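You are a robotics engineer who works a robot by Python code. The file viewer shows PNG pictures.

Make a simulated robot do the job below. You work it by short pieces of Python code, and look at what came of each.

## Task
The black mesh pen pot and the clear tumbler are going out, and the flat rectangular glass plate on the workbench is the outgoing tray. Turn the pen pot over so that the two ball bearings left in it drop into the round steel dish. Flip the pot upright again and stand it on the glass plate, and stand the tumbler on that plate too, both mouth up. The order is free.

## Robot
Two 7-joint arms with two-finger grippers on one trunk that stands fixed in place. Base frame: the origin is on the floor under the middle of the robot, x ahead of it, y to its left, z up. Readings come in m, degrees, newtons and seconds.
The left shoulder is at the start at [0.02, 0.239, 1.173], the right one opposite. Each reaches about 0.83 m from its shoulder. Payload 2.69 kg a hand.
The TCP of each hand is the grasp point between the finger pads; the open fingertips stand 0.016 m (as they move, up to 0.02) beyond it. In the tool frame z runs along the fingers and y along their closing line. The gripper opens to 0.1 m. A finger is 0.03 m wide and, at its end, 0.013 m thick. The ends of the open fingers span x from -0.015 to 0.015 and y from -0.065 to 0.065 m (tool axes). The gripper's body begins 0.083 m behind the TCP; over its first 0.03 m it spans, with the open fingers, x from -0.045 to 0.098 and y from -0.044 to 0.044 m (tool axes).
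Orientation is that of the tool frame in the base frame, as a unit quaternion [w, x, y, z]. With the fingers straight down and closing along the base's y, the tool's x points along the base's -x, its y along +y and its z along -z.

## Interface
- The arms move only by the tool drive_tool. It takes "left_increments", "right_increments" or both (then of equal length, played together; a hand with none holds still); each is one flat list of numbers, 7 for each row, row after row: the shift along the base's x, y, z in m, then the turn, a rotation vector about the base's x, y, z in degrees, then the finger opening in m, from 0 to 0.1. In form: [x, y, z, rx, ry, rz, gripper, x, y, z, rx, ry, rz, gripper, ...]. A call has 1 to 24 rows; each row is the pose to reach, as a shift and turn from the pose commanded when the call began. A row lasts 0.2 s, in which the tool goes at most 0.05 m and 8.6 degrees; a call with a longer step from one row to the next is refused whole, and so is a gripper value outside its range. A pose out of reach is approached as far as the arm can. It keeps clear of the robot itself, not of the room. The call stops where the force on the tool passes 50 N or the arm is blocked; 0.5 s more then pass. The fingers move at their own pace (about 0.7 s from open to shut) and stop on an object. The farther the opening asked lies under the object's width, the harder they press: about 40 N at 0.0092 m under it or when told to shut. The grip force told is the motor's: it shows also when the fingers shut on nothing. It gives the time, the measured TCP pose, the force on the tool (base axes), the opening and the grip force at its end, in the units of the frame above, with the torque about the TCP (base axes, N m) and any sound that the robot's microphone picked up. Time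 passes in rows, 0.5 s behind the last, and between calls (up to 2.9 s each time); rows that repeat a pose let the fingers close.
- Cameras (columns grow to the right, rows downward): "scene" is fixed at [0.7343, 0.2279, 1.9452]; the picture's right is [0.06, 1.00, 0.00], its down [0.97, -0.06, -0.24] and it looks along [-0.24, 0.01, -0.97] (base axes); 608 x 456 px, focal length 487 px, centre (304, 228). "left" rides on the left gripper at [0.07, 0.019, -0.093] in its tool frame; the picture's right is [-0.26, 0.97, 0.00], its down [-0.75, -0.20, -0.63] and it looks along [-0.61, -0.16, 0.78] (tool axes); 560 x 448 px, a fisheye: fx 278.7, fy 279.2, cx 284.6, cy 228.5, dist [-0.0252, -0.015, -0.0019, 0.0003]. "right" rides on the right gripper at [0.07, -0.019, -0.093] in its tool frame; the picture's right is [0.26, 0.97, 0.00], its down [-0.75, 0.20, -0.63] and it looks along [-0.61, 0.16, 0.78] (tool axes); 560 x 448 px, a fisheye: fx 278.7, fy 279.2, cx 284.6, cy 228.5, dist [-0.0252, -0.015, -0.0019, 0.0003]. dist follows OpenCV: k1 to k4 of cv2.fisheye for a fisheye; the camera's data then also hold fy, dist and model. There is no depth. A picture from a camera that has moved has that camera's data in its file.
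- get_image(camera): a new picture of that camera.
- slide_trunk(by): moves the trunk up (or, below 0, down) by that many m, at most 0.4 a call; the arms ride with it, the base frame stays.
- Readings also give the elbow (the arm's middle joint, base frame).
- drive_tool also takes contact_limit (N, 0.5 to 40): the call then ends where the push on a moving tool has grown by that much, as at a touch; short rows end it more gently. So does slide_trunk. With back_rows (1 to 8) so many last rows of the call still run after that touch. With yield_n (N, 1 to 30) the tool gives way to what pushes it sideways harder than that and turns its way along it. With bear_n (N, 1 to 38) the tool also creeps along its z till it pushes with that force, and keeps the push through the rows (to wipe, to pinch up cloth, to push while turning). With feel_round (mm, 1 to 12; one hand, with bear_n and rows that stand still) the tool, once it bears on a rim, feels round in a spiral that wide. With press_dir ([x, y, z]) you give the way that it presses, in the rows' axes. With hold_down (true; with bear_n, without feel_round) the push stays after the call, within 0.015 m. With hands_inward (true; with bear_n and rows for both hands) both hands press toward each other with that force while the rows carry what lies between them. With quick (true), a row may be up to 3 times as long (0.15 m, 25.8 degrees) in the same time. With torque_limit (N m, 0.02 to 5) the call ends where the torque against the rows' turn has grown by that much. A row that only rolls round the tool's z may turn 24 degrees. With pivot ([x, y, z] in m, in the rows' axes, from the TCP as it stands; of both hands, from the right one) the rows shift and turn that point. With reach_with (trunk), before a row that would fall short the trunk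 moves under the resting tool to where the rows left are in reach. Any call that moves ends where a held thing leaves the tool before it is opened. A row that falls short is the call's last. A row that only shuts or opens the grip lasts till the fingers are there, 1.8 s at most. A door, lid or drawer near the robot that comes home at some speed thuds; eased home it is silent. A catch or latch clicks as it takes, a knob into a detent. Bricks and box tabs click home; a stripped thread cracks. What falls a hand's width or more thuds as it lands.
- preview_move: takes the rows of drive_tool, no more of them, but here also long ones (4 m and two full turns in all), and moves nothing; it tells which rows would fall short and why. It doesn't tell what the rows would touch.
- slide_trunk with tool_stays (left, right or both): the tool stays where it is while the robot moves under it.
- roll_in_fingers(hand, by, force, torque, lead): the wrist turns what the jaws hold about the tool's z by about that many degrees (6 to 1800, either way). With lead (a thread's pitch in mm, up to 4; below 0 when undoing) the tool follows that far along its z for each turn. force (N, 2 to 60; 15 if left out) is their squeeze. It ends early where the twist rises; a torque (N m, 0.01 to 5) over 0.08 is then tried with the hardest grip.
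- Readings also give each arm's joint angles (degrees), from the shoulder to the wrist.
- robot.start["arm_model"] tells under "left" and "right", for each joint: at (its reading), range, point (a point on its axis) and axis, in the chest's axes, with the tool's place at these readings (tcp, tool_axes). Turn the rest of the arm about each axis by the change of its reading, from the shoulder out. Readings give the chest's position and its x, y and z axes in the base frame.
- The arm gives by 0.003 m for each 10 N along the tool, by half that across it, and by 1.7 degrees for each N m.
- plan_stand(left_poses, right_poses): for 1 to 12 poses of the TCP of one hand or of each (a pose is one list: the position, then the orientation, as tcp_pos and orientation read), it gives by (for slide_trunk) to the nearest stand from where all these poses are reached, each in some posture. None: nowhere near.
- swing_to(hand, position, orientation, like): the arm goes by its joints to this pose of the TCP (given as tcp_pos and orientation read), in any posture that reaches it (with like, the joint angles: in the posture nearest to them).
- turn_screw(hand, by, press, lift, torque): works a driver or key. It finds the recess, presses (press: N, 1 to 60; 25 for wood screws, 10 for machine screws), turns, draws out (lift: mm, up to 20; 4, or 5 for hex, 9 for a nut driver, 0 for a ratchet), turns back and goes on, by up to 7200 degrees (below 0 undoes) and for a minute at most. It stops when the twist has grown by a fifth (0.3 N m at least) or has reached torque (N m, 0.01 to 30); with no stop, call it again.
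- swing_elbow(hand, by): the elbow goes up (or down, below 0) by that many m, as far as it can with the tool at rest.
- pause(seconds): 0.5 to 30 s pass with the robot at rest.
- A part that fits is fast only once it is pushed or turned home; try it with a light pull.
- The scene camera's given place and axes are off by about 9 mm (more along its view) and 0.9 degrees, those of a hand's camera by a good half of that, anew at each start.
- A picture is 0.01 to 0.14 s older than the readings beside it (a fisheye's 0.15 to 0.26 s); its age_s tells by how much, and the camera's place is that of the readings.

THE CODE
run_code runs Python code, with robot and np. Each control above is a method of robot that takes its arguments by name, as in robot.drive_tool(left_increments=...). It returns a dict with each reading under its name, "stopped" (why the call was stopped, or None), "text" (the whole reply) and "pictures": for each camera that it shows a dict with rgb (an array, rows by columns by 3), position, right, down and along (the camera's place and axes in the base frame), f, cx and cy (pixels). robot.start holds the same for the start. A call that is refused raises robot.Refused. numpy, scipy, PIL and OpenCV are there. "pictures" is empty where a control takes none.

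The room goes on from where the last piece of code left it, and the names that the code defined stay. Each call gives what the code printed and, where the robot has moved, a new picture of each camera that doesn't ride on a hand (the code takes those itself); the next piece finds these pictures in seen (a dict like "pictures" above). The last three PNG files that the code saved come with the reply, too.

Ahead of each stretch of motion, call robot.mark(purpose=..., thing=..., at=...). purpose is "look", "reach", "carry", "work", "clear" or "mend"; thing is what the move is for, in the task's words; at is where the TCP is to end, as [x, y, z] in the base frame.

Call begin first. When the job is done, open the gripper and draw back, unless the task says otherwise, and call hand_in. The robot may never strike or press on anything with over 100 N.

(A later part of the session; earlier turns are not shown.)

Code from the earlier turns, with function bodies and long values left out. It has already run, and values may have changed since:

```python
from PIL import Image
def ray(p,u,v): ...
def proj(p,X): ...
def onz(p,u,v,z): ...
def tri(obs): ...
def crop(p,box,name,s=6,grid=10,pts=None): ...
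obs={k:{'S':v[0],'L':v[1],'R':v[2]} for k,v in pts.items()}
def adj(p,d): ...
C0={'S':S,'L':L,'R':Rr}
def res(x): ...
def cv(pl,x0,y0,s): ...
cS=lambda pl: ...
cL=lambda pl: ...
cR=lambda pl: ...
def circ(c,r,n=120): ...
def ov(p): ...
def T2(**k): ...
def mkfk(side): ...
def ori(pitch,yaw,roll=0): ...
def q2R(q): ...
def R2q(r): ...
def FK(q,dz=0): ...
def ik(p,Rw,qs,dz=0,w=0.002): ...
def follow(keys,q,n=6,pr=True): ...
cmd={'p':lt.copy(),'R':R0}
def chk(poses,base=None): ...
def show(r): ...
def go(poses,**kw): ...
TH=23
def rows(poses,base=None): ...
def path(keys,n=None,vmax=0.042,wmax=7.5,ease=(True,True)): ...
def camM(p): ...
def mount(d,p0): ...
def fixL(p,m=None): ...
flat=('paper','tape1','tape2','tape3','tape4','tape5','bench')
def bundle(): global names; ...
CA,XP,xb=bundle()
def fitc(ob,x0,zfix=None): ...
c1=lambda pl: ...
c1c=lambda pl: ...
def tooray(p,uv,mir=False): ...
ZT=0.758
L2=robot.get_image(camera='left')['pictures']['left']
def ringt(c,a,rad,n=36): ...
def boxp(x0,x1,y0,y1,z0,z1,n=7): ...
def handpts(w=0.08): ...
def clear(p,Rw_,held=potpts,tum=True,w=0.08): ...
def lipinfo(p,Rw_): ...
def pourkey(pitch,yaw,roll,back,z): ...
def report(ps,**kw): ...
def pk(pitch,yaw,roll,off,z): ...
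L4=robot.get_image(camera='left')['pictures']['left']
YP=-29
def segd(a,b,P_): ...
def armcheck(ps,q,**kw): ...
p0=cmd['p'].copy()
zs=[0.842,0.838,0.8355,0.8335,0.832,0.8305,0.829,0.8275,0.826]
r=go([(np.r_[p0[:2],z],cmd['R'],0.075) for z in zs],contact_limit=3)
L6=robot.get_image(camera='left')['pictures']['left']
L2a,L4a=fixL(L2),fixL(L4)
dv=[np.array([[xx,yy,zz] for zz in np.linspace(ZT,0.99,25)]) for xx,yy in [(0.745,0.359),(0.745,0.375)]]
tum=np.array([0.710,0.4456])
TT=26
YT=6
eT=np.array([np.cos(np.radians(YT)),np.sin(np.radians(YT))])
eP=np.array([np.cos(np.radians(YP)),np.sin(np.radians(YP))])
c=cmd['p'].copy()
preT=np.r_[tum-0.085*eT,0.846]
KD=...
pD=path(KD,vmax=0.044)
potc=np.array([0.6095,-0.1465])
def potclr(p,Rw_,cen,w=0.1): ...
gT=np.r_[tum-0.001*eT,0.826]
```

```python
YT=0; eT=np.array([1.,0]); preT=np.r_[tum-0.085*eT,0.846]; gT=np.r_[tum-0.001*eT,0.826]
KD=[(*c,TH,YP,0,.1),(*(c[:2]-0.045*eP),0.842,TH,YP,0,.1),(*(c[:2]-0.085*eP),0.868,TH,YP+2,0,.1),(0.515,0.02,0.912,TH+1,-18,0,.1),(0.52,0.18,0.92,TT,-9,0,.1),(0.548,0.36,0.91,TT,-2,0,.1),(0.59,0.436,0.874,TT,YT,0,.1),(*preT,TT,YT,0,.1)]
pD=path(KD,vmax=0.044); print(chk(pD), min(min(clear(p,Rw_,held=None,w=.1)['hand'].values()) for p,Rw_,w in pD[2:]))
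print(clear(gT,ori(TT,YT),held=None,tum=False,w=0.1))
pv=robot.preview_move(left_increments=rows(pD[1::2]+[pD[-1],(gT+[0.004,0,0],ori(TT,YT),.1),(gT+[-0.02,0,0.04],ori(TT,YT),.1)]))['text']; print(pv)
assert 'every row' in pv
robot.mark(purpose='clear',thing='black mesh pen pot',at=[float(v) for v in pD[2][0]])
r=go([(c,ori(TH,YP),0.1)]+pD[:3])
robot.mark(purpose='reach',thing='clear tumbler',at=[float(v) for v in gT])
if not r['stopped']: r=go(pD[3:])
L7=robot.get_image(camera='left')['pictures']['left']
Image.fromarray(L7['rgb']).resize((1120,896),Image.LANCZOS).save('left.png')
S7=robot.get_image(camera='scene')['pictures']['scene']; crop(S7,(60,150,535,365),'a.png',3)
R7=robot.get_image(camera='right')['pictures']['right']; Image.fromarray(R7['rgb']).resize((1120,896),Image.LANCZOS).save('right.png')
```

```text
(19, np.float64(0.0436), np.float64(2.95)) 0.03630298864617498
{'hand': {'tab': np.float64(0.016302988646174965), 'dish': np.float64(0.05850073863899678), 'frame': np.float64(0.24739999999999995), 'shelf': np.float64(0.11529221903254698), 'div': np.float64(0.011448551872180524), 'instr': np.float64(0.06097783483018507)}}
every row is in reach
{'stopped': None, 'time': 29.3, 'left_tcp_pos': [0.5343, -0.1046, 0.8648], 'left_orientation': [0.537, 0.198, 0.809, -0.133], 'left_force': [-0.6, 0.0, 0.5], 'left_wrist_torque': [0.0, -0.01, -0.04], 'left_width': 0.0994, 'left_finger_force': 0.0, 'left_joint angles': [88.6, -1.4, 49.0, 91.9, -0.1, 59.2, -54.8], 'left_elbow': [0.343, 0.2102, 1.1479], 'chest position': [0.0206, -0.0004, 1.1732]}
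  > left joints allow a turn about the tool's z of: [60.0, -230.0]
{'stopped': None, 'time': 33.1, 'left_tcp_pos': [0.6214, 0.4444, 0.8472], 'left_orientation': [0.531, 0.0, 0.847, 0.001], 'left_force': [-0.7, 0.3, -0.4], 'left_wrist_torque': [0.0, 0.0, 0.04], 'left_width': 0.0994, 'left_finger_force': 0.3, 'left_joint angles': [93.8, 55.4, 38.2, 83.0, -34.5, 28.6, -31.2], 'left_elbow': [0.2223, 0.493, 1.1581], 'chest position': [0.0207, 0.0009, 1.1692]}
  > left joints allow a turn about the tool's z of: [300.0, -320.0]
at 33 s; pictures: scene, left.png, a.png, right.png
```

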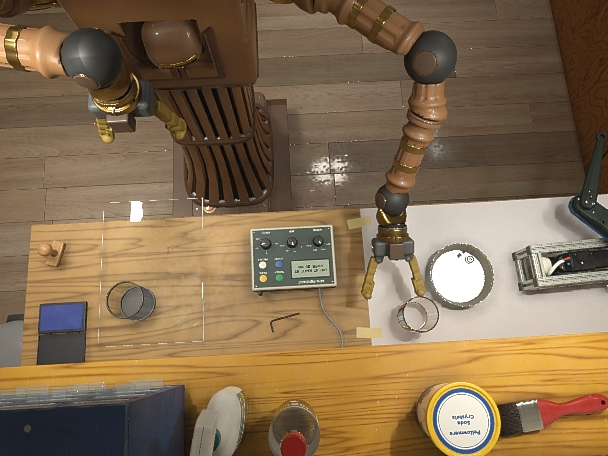

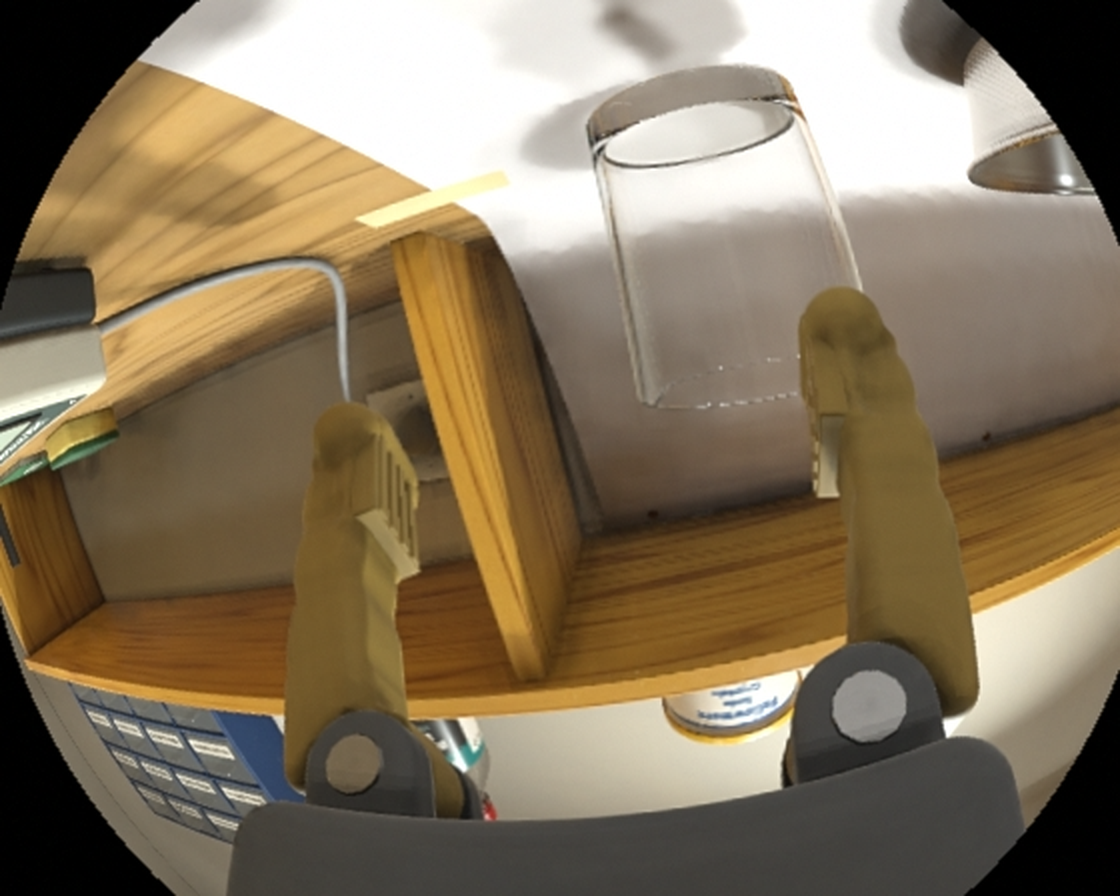

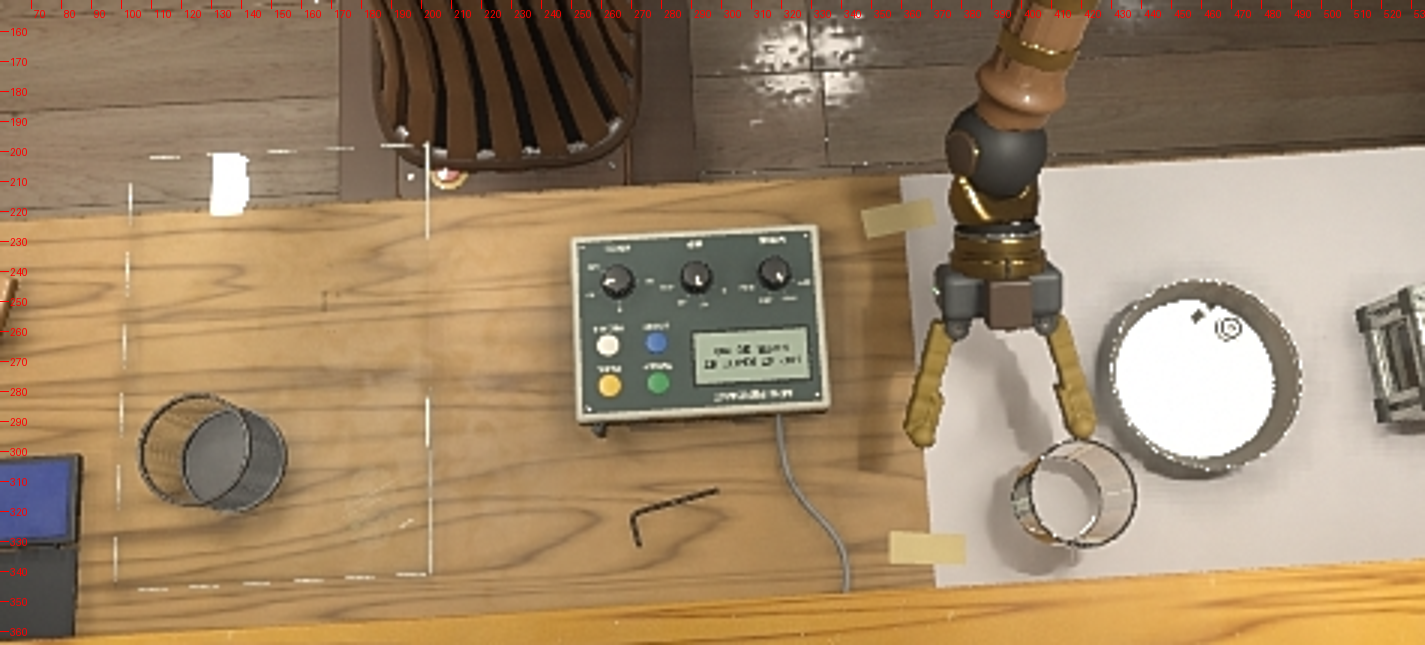

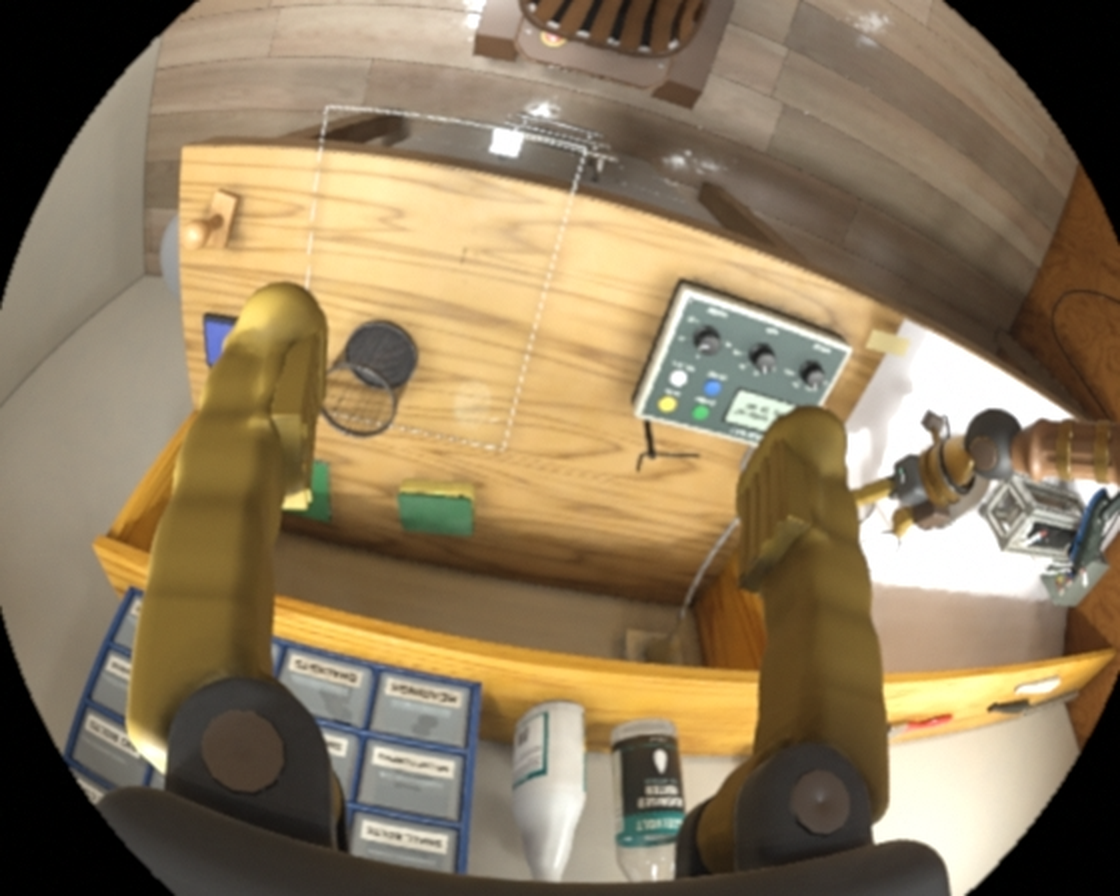

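```python
S8=robot.get_image(camera='scene')['pictures']['scene']; L8=robot.get_image(camera='left')['pictures']['left']
print(np.abs(S8['rgb'][290:340,390:445].astype(int)-S7['rgb'][290:340,390:445]).mean(), np.abs(S8['rgb'][290:340,190:245].astype(int)-S7['rgb'][290:340,190:245]).mean())
crop(S8,(350,260,470,350),'a.png',11)
crop(L8,(270,15,450,225),'b.png',6)
crop(L8,(165,70,275,140),'c.png',9)
```

```text
0.8115151515151515 0.8072727272727273
at 33 s; pictures: a.png, b.png, c.png
```

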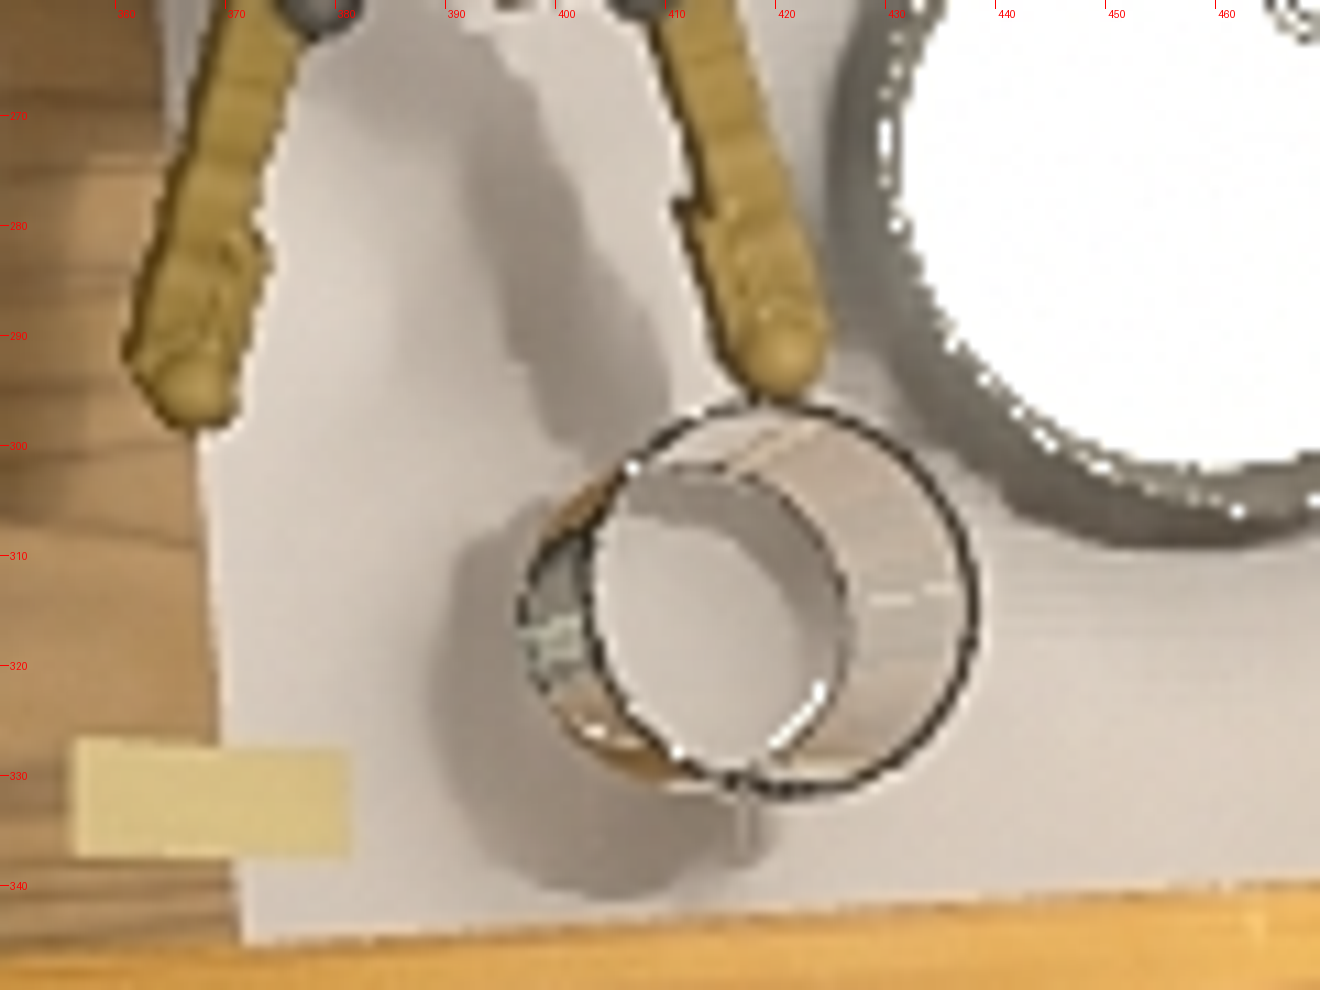

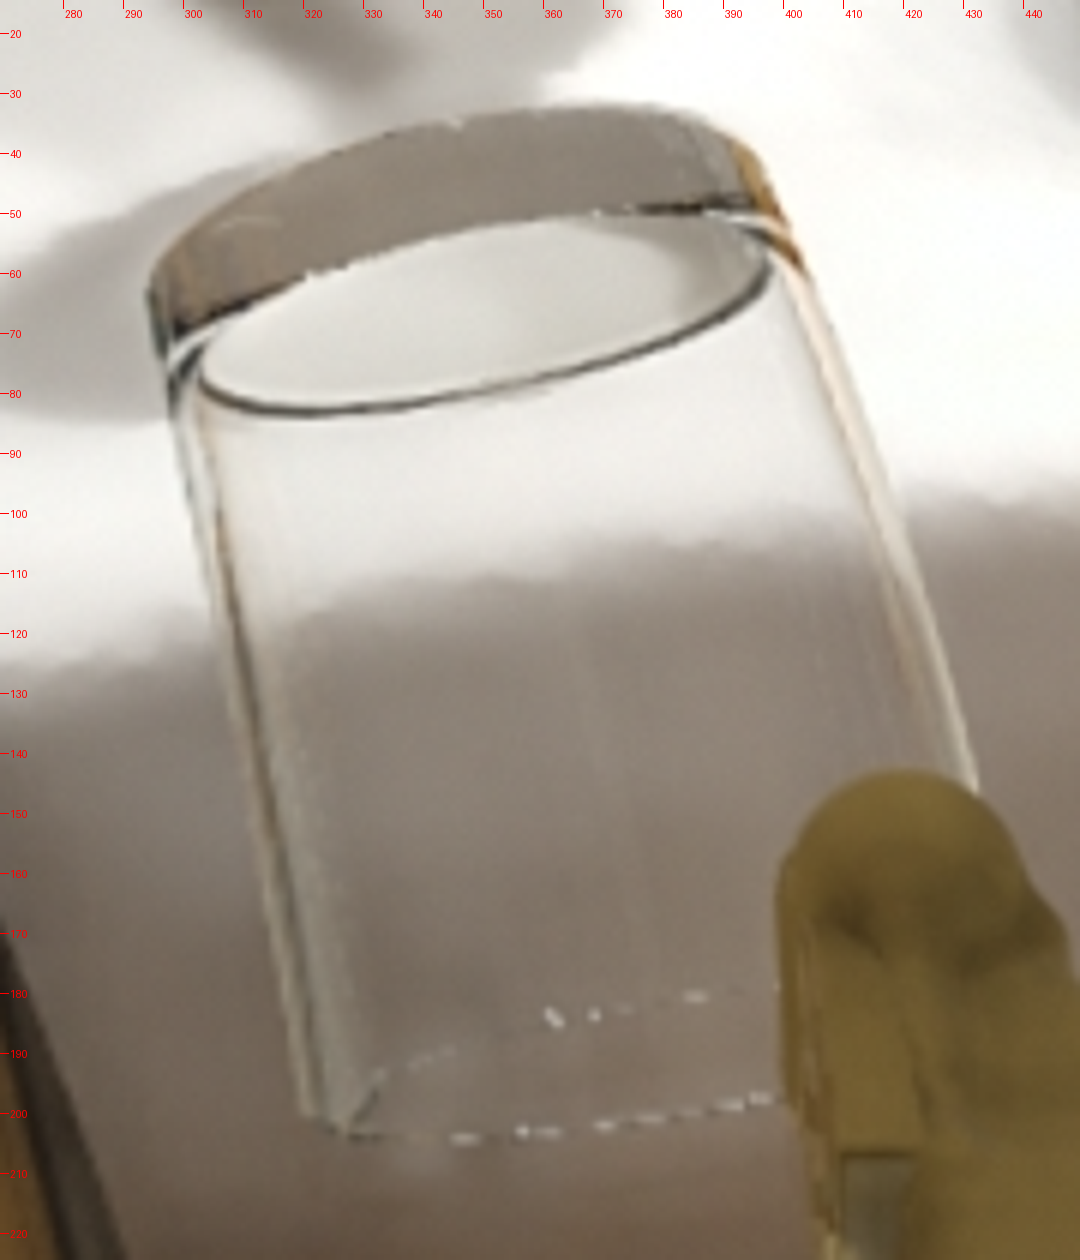

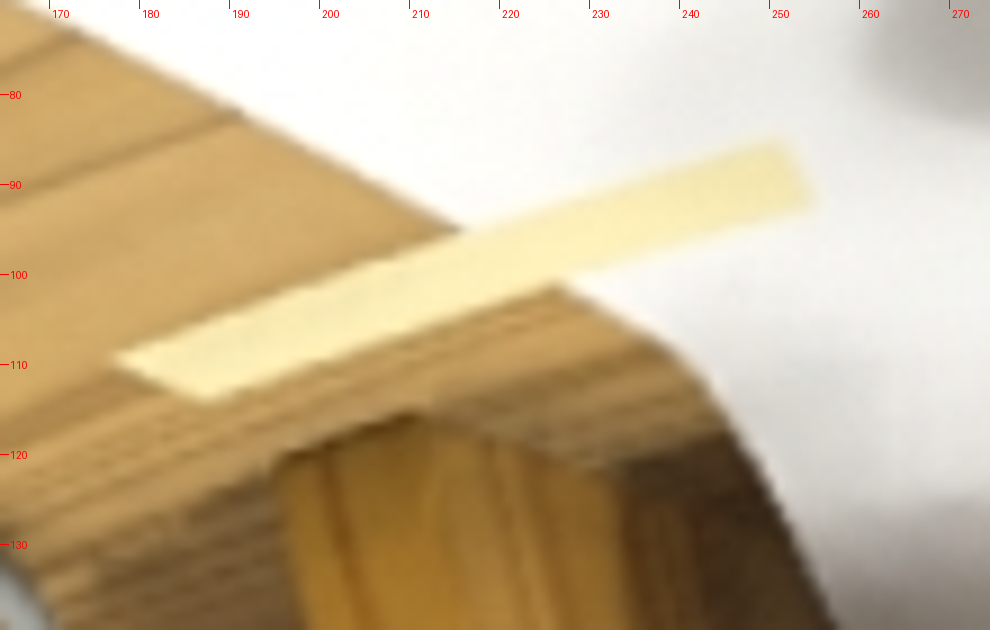

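```python
C0['L8']=L8
obs['tape5']['L8']=(176.9,109.3)
obs['tape6']={'S':(356.2,337.4),'L':(292.5,219.3),'L8':(187.5,114.4)}
obs['tape7']={'S':(381.3,327.5),'L8':(251.8,84.6)}
obs['tape8']={'S':(381.5,337.7),'L8':(255.6,92.2)}
obs['div']={'L':(293.5,229.5),'L1':(200.5,134.5),'L8':(194.7,120.8)}
flat=flat+('tape6','tape7','tape8','div')
CA,XP,xb=bundle(); mL=xb[6:12]; print(XP['div'],XP['tape5'])
cs=lambda pl:cv(pl,350,260,11); c8=lambda pl:cv(pl,270,15,6)
oS=(CA['S'],cs([(780,399),(981,605),(790,801),(582,580),(925,460),(925,748),(640,458),(645,738)]))
oL=(CA['L8'],c8([(302,1108),(350,1136),(465,1141),(605,1128),(760,1101)]))
t_top=fitc([oS,oL],[0.675,0.5,0.851,0.04]); print('top',t_top)
print('top scene only',fitc([oS],[0.675,0.5,0.851,0.04],0.8506))
ob=(CA['L8'],c8([(146,285),(200,222),(330,152),(460,116),(600,102),(700,115),(755,150)]))
t_bot=fitc([ob],[0.675,0.5,0.758,0.035],0.758); print('bot L8',t_bot)
print('bot both',fitc([ob,(CA['S'],cs([(515,615),(545,530),(560,715),(650,778)]))],[0.675,0.5,0.758,0.035]))
allc=[t_top,t_bot]
crop(CA['L8'],(270,15,450,225),'b.png',5,pts=ov(CA['L8']))
S8a=adj(S8,xb[:6]); crop(S8a,(350,260,470,350),'a.png',8,pts=ov(S8a))
```

```text
S [-0.001  -0.0007  0.001 ] [ 0.6943 -0.1113  0.0869]
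L [-0.0026  0.0006 -0.0072] [-0.4741 -0.2094  0.4289]
R [ 0.0009  0.0041 -0.    ] [0.3658 0.215  0.1695]
  L [0.     0.0003 0.0001] [-0.0449 -0.0206 -0.0652]
  L1 [-0.0002 -0.0004 -0.0012] [0.0225 0.0144 0.0319]
  L8 [ 0.0001 -0.0002  0.0008] [-0.0117 -0.0408  0.0019]
zt [ 0.757  -0.0029  0.0014] rms 0.4680387152999779 max 2.407359098908005
[0.7482 0.3598 0.7562] [0.6935 0.3692 0.7563]
top (array([0.677 , 0.5013, 0.8499, 0.0421]), 1.17)
top scene only (array([0.6773, 0.5042, 0.8506, 0.0403]), 0.22)
bot L8 (array([0.6757, 0.4989, 0.758 , 0.0352]), 0.31)
bot both (array([0.6749, 0.4991, 0.758 , 0.0346]), 0.95)
at 33 s; pictures: b.png, a.png
```

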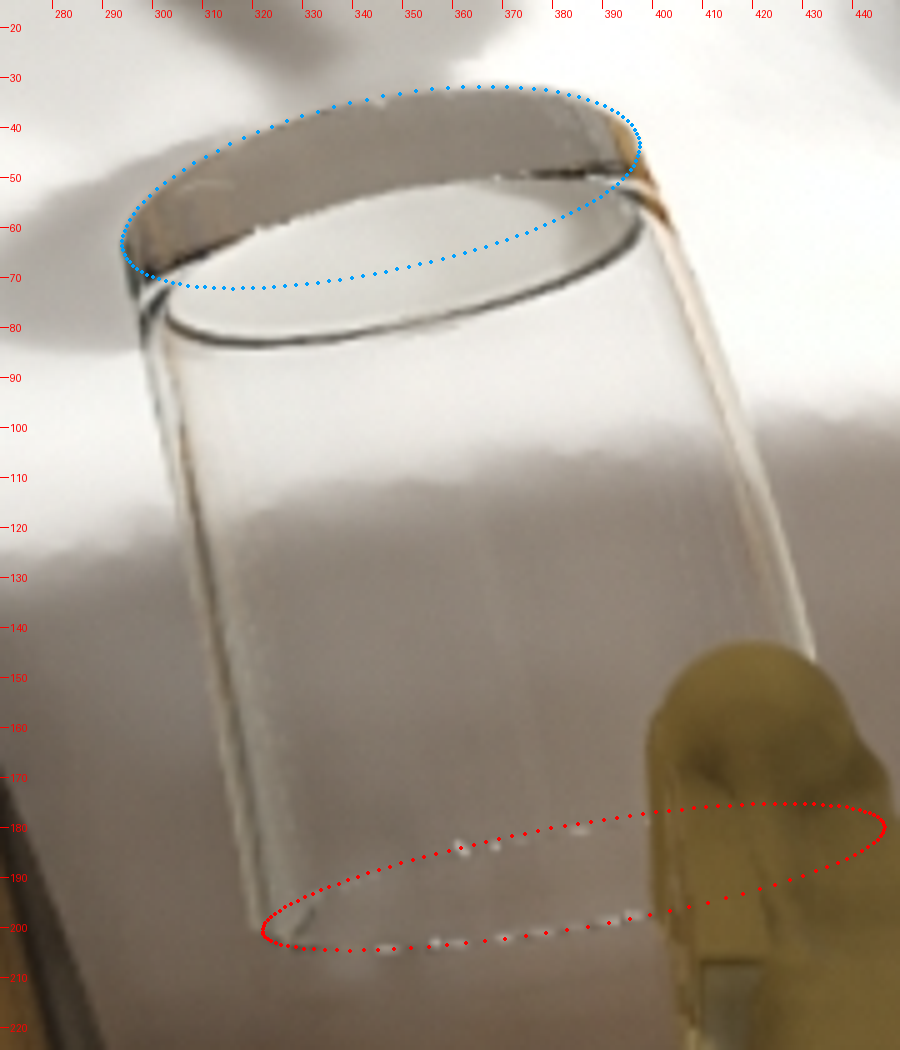

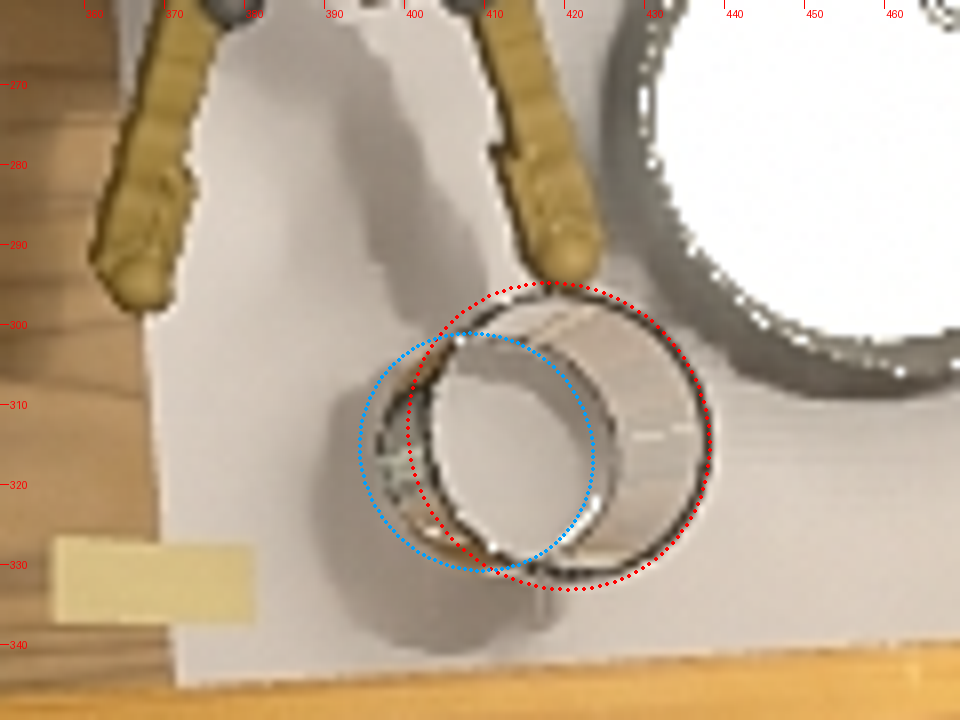

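```python
tum=np.array([0.676,0.5003]); YT=22; eT=np.array([np.cos(np.radians(YT)),np.sin(np.radians(YT))])
def fingpts(w):
    out=[]
    s=(0.1-w)/2
    for sg in(1,-1):
        for z,yi,yo in [(0.021,0.058,0.064),(0.016,0.053,0.069),(0.01,0.052,0.071),(0,0.05,0.069),(-0.016,0.045,0.065),(-0.04,0.043,0.06),(-0.07,0.033,0.052)]:
            k=(z+0.08)/0.08
            out+=[[xx,sg*(yy-s*k),z] for xx in np.linspace(-0.014,0.014,5) for yy in np.linspace(yi,yo,3)]
    return np.array(out)
def tumclr(p,Rw_,w=0.1,cen=None):
    cen=tum if cen is None else cen
    W=p+Rw_.apply(fingpts(w)); rr=np.linalg.norm(W[:,:2]-cen,axis=1); rad=0.035+0.0057*np.clip((W[:,2]-0.757)/0.093,0,1)
    return np.where(W[:,2]>0.851,np.hypot(np.maximum(rr-rad,0),W[:,2]-0.851),rr-rad).min()
lag=np.array(r['left_tcp_pos'])-cmd['p']; print('lag',lag)
preT=np.r_[tum-0.062*eT,0.840]; gT=np.r_[tum+0.001*eT,0.825]
KE=[(*cmd['p'],TT,0,0,.1),(0.613,0.452,0.845,TT,7,0,.1),(0.614,0.470,0.842,TT,18,0,.1),(*preT,TT,YT,0,.1)]
pE=path(KE,vmax=0.02,wmax=5)
pF=path([KE[-1],(*gT,TT,YT,0,.1)],vmax=0.02)
print('now',tumclr(np.array(r['left_tcp_pos']),cmd['R']))
for p,Rw_,w in pE+pF:
    d=clear(p,Rw_,held=None,tum=False,w=.1)['hand']; print(p.round(3),'tum %.4f'%tumclr(p,Rw_),min(d,key=d.get),'%.3f'%min(d.values()))
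pv=robot.preview_move(left_increments=rows(pE+pF))['text']; print(pv)
assert 'every row' in pv and min(tumclr(p,Rw_) for p,Rw_,w in pE[2:]+pF)>0.005
robot.mark(purpose='reach',thing='clear tumbler',at=[float(v) for v in gT])
r=go(pE)
L9=robot.get_image(camera='left')['pictures']['left']; S9=robot.get_image(camera='scene')['pictures']['scene']
L9a=fixL(L9); allc=[(np.r_[tum,0.850,0.0405],0),(np.r_[tum,0.757,0.035],0)]
crop(L9a,(140,0,460,300),'b.png',4,pts=ov(L9a)); S9a=adj(S9,xb[:6]); crop(S9a,(350,240,470,350),'a.png',8,pts=ov(S9a))
```

```text
lag [-0.0036 -0.0012  0.0012]
now -0.01103744151116793
[0.621 0.447 0.846] tum -0.0083 tab 0.036
[0.614 0.45  0.845] tum 0.0027 tab 0.036
[0.613 0.456 0.844] tum 0.0110 dish 0.032
[0.614 0.465 0.843] tum 0.0194 dish 0.025
[0.614 0.471 0.842] tum 0.0249 dish 0.021
[0.617 0.475 0.841] tum 0.0264 dish 0.019
[0.619 0.477 0.84 ] tum 0.0269 dish 0.018
[0.624 0.479 0.838] tum 0.0232 dish 0.017
[0.636 0.484 0.835] tum 0.0174 dish 0.014
[0.653 0.491 0.831] tum 0.0128 dish 0.010
[0.666 0.496 0.828] tum 0.0083 dish 0.011
[0.674 0.499 0.826] tum 0.0059 dish 0.013
[0.677 0.501 0.825] tum 0.0052 dish 0.013
every row is in reach
{'stopped': None, 'time': 35.2, 'left_tcp_pos': [0.6155, 0.4759, 0.8411], 'left_orientation': [0.521, -0.162, 0.832, 0.099], 'left_force': [0.0, 0.8, 0.0], 'left_wrist_torque': [0.01, 0.02, -0.05], 'left_width': 0.0994, 'left_finger_force': 0.1, 'left_joint angles': [96.3, 48.0, 31.6, 84.6, -3.4, 45.7, -39.2], 'left_elbow': [0.2463, 0.4695, 1.1691], 'chest position': [0.0207, 0.001, 1.1692]}
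  > left joints allow a turn about the tool's z of: [260.0, -280.0]
at 35 s; pictures: scene, b.png, a.png
```

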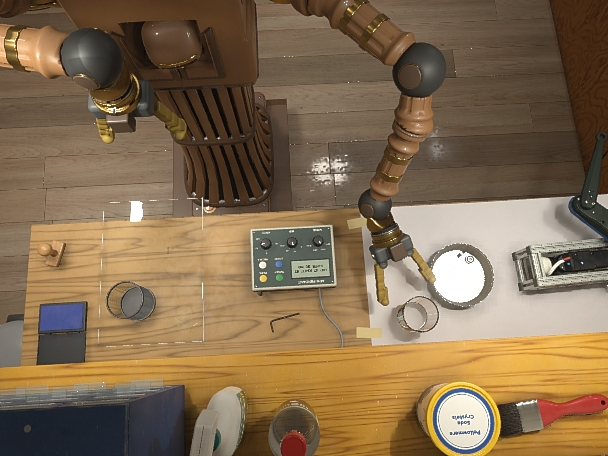

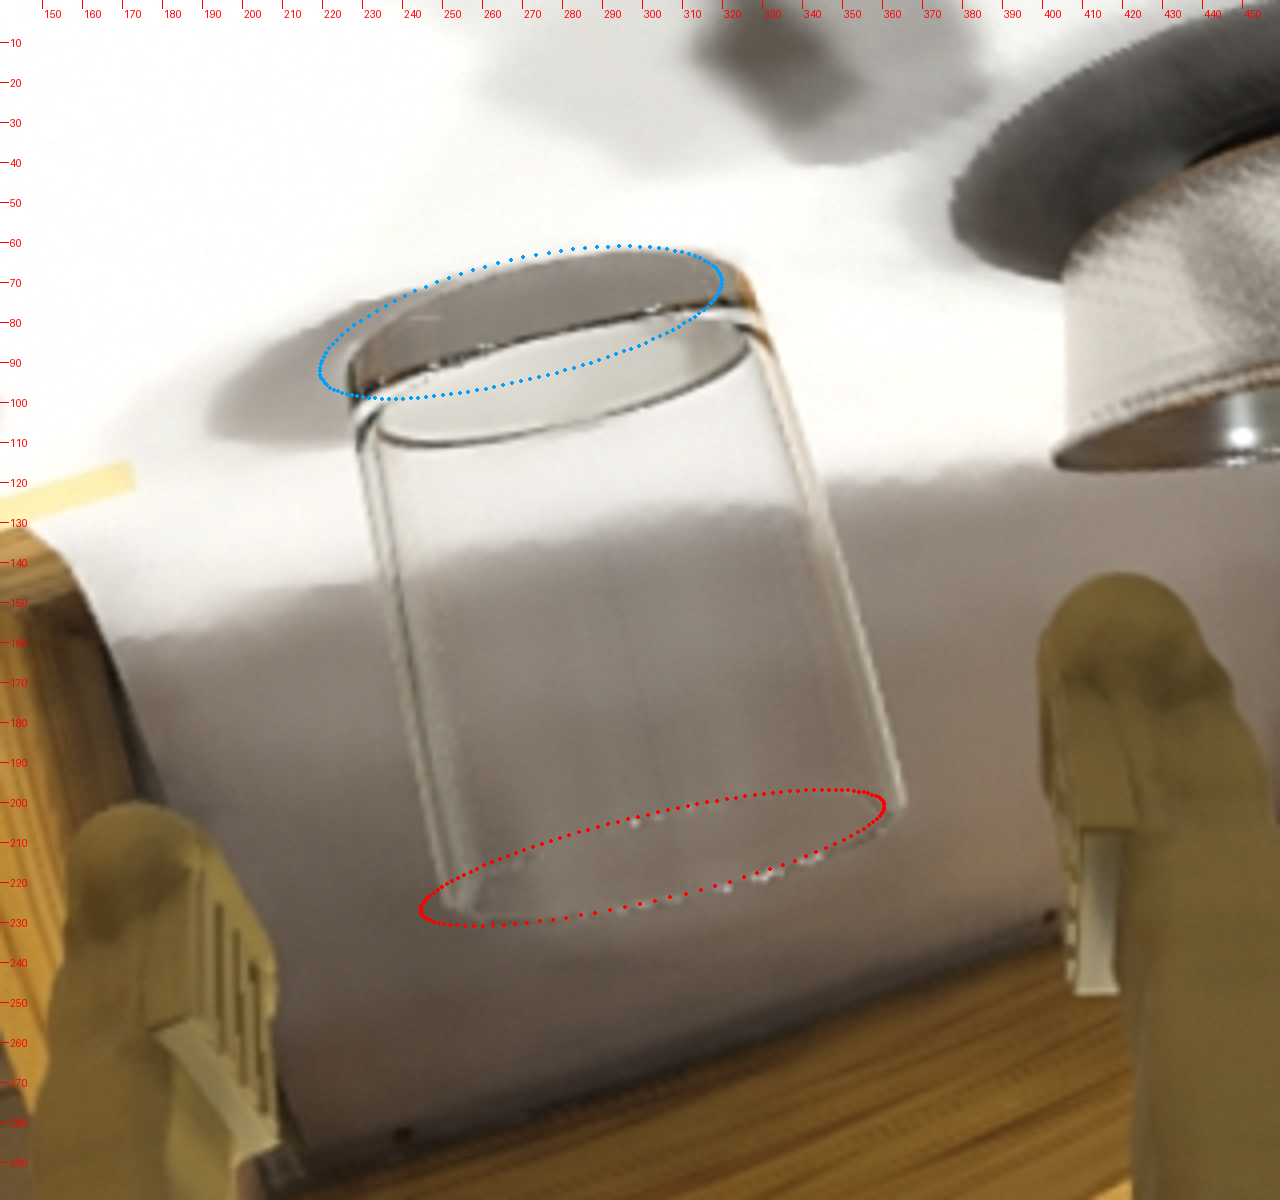

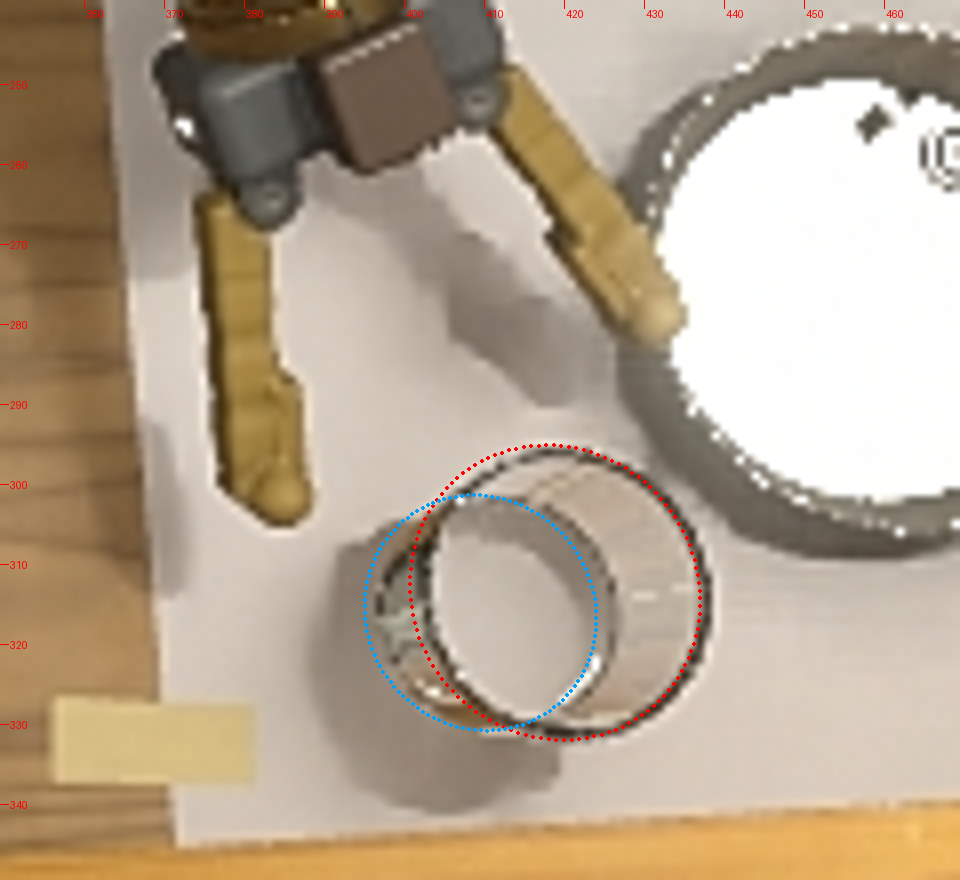

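```python
tum=np.array([0.6766,0.5042]); YT2=27; eT=np.array([np.cos(np.radians(YT2)),np.sin(np.radians(YT2))])
gT=np.r_[tum+0.001*eT,0.8255]
pF=path([(*cmd['p'],TT,YT,0,.1),(*(tum-0.03*eT),0.833,TT,YT2-1,0,.1),(*gT,TT,YT2,0,.1)],vmax=0.02)
for p,Rw_,w in pF:
    d=clear(p,Rw_,held=None,tum=False,w=.1)['hand']; print(p.round(3),'tum %.4f'%tumclr(p,Rw_),min(d,key=d.get),'%.3f'%min(d.values()))
assert min(tumclr(p,Rw_) for p,Rw_,w in pF)>0.004
WT=0.073
robot.mark(purpose='reach',thing='clear tumbler',at=[float(v) for v in gT])
r=go(pF+[(gT,ori(TT,YT2),WT)]*2)
L10=robot.get_image(camera='left')['pictures']['left']; S10=robot.get_image(camera='scene')['pictures']['scene']
L10a=fixL(L10); allc=[(np.r_[tum,0.850,0.0405],0),(np.r_[tum,0.757,0.035],0)]
crop(L10a,(120,0,480,340),'b.png',3,pts=ov(L10a)); S10a=adj(S10,xb[:6]); crop(S10a,(350,240,470,350),'a.png',8,pts=ov(S10a))
```

```text
[0.625 0.48  0.839] tum 0.0223 dish 0.017
[0.637 0.485 0.836] tum 0.0169 dish 0.014
[0.654 0.493 0.832] tum 0.0124 dish 0.010
[0.667 0.499 0.829] tum 0.0082 dish 0.008
[0.674 0.503 0.826] tum 0.0058 dish 0.009
[0.677 0.505 0.826] tum 0.0052 dish 0.010
{'stopped': None, 'time': 37.6, 'left_tcp_pos': [0.6734, 0.503, 0.8261], 'left_orientation': [0.516, -0.196, 0.824, 0.124], 'left_force': [0.5, -0.6, 0.8], 'left_wrist_torque': [-0.03, 0.0, 0.0], 'left_width': 0.082, 'left_finger_force': 33.5, 'left_joint angles': [88.5, 37.9, 32.9, 61.5, 6.4, 35.8, -38.5], 'left_elbow': [0.2848, 0.426, 1.1412], 'chest position': [0.0208, 0.0008, 1.1692]}
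  > left joints allow a turn about the tool's z of: [340.0, -290.0]
at 38 s; pictures: scene, b.png, a.png
```

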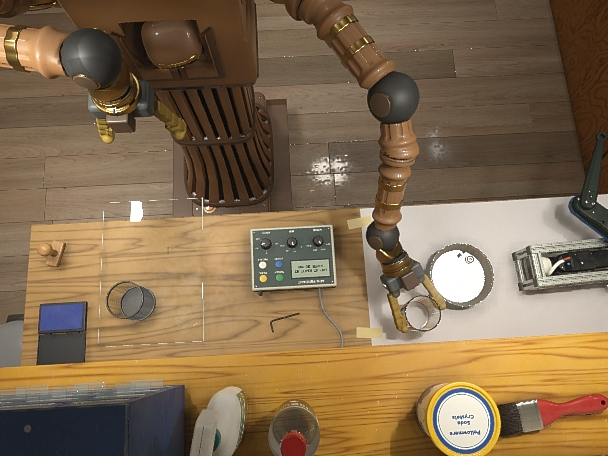

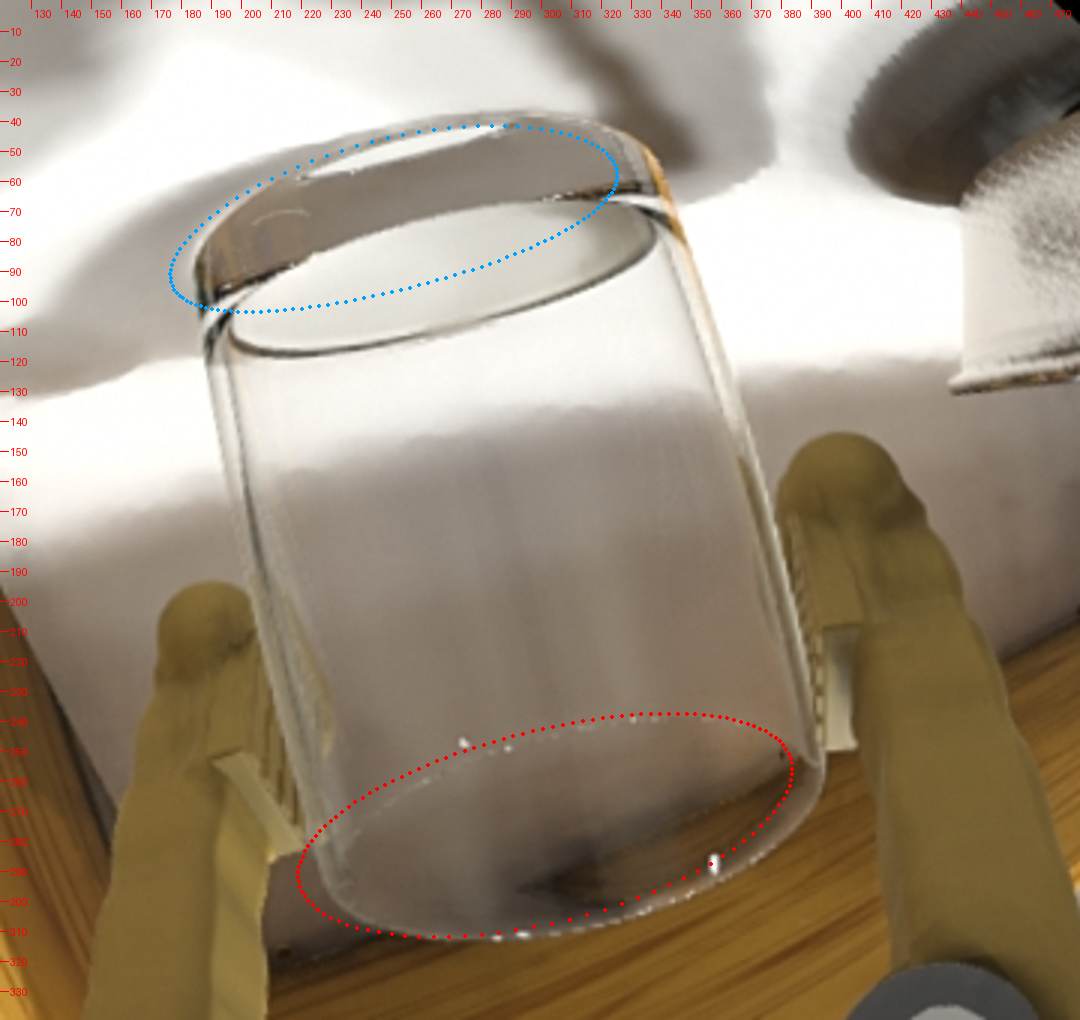

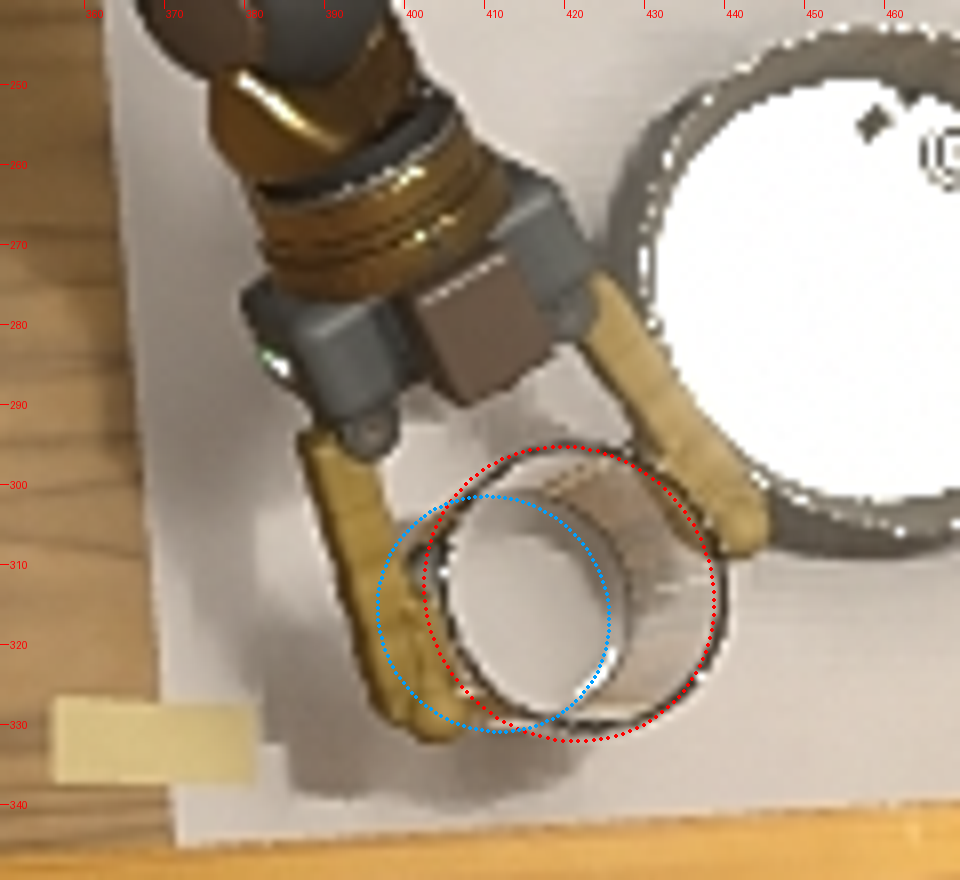

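```python
ca=lambda pl:cv(pl,120,0,3)
tb=fitc([(L10a,ca([(195,265),(240,195),(330,146),(430,120),(520,110),(600,120),(650,148)]))],[0.675,0.508,0.757,0.035],0.757)
tt=fitc([(L10a,ca([(345,905),(400,930),(500,939),(620,920),(750,868),(810,812),(823,770),(462,742),(633,718)]))],[0.675,0.508,0.85,0.04],0.850)
print(tb,tt)
tpg=np.array(r['left_tcp_pos']); Rg=q2R(r['left_orientation'])
a_t=Rg.inv().apply([0,0,1]); base_t=Rg.inv().apply(np.r_[tb[0][:2],0.757]-tpg); print(base_t)
tumpts=np.vstack([ringt(base_t+a_t*h,a_t,0.035+0.0057*h/0.093) for h in np.linspace(0,0.093,10)])
# pot on the plate, from the scene picture
crop(S10a,(90,265,175,335),'a.png',10,pts=[(proj(S10a,circ([0.6095,-0.1465,0.8575],0.0412)),(255,0,0)),(proj(S10a,circ([0.6095,-0.1465,0.76],0.0412)),(0,160,255))])
YQ=-27; tumT=np.array([0.507,-0.085]); off=ori(TT,YQ).apply(base_t); zr=0.8261+0.003
tg=tumT-off[:2]
KG=[(*cmd['p'],TT,YT2,0,WT),(cmd['p'][0]-0.005,cmd['p'][1]-0.004,0.858,TT,YT2,0,WT),(0.625,0.455,0.905,TT,20,0,WT),(0.555,0.35,0.93,TT,8,0,WT),(0.52,0.20,0.933,TT,-6,0,WT),(0.51,0.07,0.922,TT,-17,0,WT),(0.506,-0.04,0.888,TT,-24,0,WT),(*tg,zr+0.012,TT,YQ,0,WT)]
pG=path(KG,vmax=0.04,wmax=6); print(chk(pG))
qe=armcheck(pG,np.array(r['left_joint angles']),held=tumpts,tum=False)
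print('to pot',min(potclr(p,Rw_,potc) for p,Rw_,w in pG+[(np.r_[tg,zr],ori(TT,YQ),.1)]), np.linalg.norm(tumT-potc)-0.082)
print(robot.preview_move(left_increments=rows(pG))['text'])
```

```text
(array([0.6726, 0.508 , 0.757 , 0.0352]), 0.5) (array([0.6714, 0.5077, 0.85  , 0.0395]), 2.02)
[0.0615 0.0047 0.0316]
(21, np.float64(0.0388), np.float64(3.96))
[0.676 0.504 0.839] held tab 0.012 | hand dish 0.025 q [ 90.  38.  32.  62.   8.  36. -40.] err 0.00 toRight 0.316
[0.67  0.498 0.865] held dish 0.035 | hand dish 0.046 q [ 96.  40.  31.  69.   9.  38. -42.] err 0.00 toRight 0.316
[0.648 0.479 0.89 ] held dish 0.047 | hand instr 0.063 q [103.  45.  29.  82.   7.  42. -44.] err 0.00 toRight 0.319
[0.624 0.454 0.906] held dish 0.069 | hand instr 0.058 q [108.  48.  28.  92.   3.  45. -46.] err 0.00 toRight 0.320
[0.6   0.425 0.917] held instr 0.075 | hand instr 0.051 q [112.  51.  27. 101.   1.  49. -48.] err 0.00 toRight 0.321
[0.578 0.394 0.924] held instr 0.053 | hand instr 0.053 q [114.  52.  26. 109.  -1.  52. -49.] err 0.00 toRight 0.321
[0.559 0.361 0.929] held instr 0.041 | hand instr 0.058 q [115.  52.  26. 115.  -2.  55. -50.] err 0.00 toRight 0.308
[0.546 0.324 0.931] held instr 0.042 | hand instr 0.060 q [115.  50.  27. 120.  -3.  58. -51.] err 0.00 toRight 0.286
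[0.536 0.287 0.932] held instr 0.043 | hand instr 0.064 q [114.  47.  28. 123.  -4.  61. -51.] err 0.00 toRight 0.263
[0.528 0.249 0.933] held instr 0.043 | hand instr 0.067 q [112.  44.  31. 125.  -3.  63. -51.] err 0.00 toRight 0.241
[0.521 0.211 0.933] held instr 0.044 | hand instr 0.069 q [110.  39.  33. 126.  -2.  66. -51.] err 0.00 toRight 0.220
[0.517 0.172 0.932] held instr 0.043 | hand instr 0.069 q [109.  35.  35. 126.  -1.  67. -51.] err 0.00 toRight 0.200
[0.514 0.134 0.93 ] held instr 0.040 | hand instr 0.066 q [107.  30.  38. 125.  -0.  68. -51.] err 0.00 toRight 0.183
[0.511 0.095 0.925] held instr 0.036 | hand instr 0.062 q [105.  25.  40. 123.   1.  68. -51.] err 0.00 toRight 0.166
[0.509 0.057 0.92 ] held instr 0.039 | hand instr 0.056 q [103.  20.  43. 121.   2.  68. -52.] err 0.00 toRight 0.150
[0.508 0.019 0.911] held instr 0.066 | hand instr 0.051 q [101.  14.  45. 117.   3.  68. -52.] err 0.00 toRight 0.135
[ 0.507 -0.017  0.899] held tab 0.071 | hand instr 0.063 q [ 98.   9.  46. 112.   4.  67. -53.] err 0.00 toRight 0.124
[ 0.505 -0.052  0.881] held tab 0.053 | hand tab 0.071 q [ 95.   4.  47. 106.   4.  66. -53.] err 0.00 toRight 0.118
[ 0.504 -0.073  0.861] held tab 0.033 | hand tab 0.051 q [ 91.   1.  46. 101.   3.  64. -53.] err 0.00 toRight 0.120
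[ 0.504 -0.084  0.847] held tab 0.020 | hand tab 0.038 q [ 89.  -1.  46.  98.   2.  63. -53.] err 0.00 toRight 0.122
[ 0.504 -0.089  0.841] held tab 0.014 | hand tab 0.031 q [ 88.  -2.  46.  97.   1.  63. -53.] err 0.00 toRight 0.123
to pot 0.06518358493452087 0.03753451384432867
every row is in reach
at 38 s; pictures: scene, a.png
```

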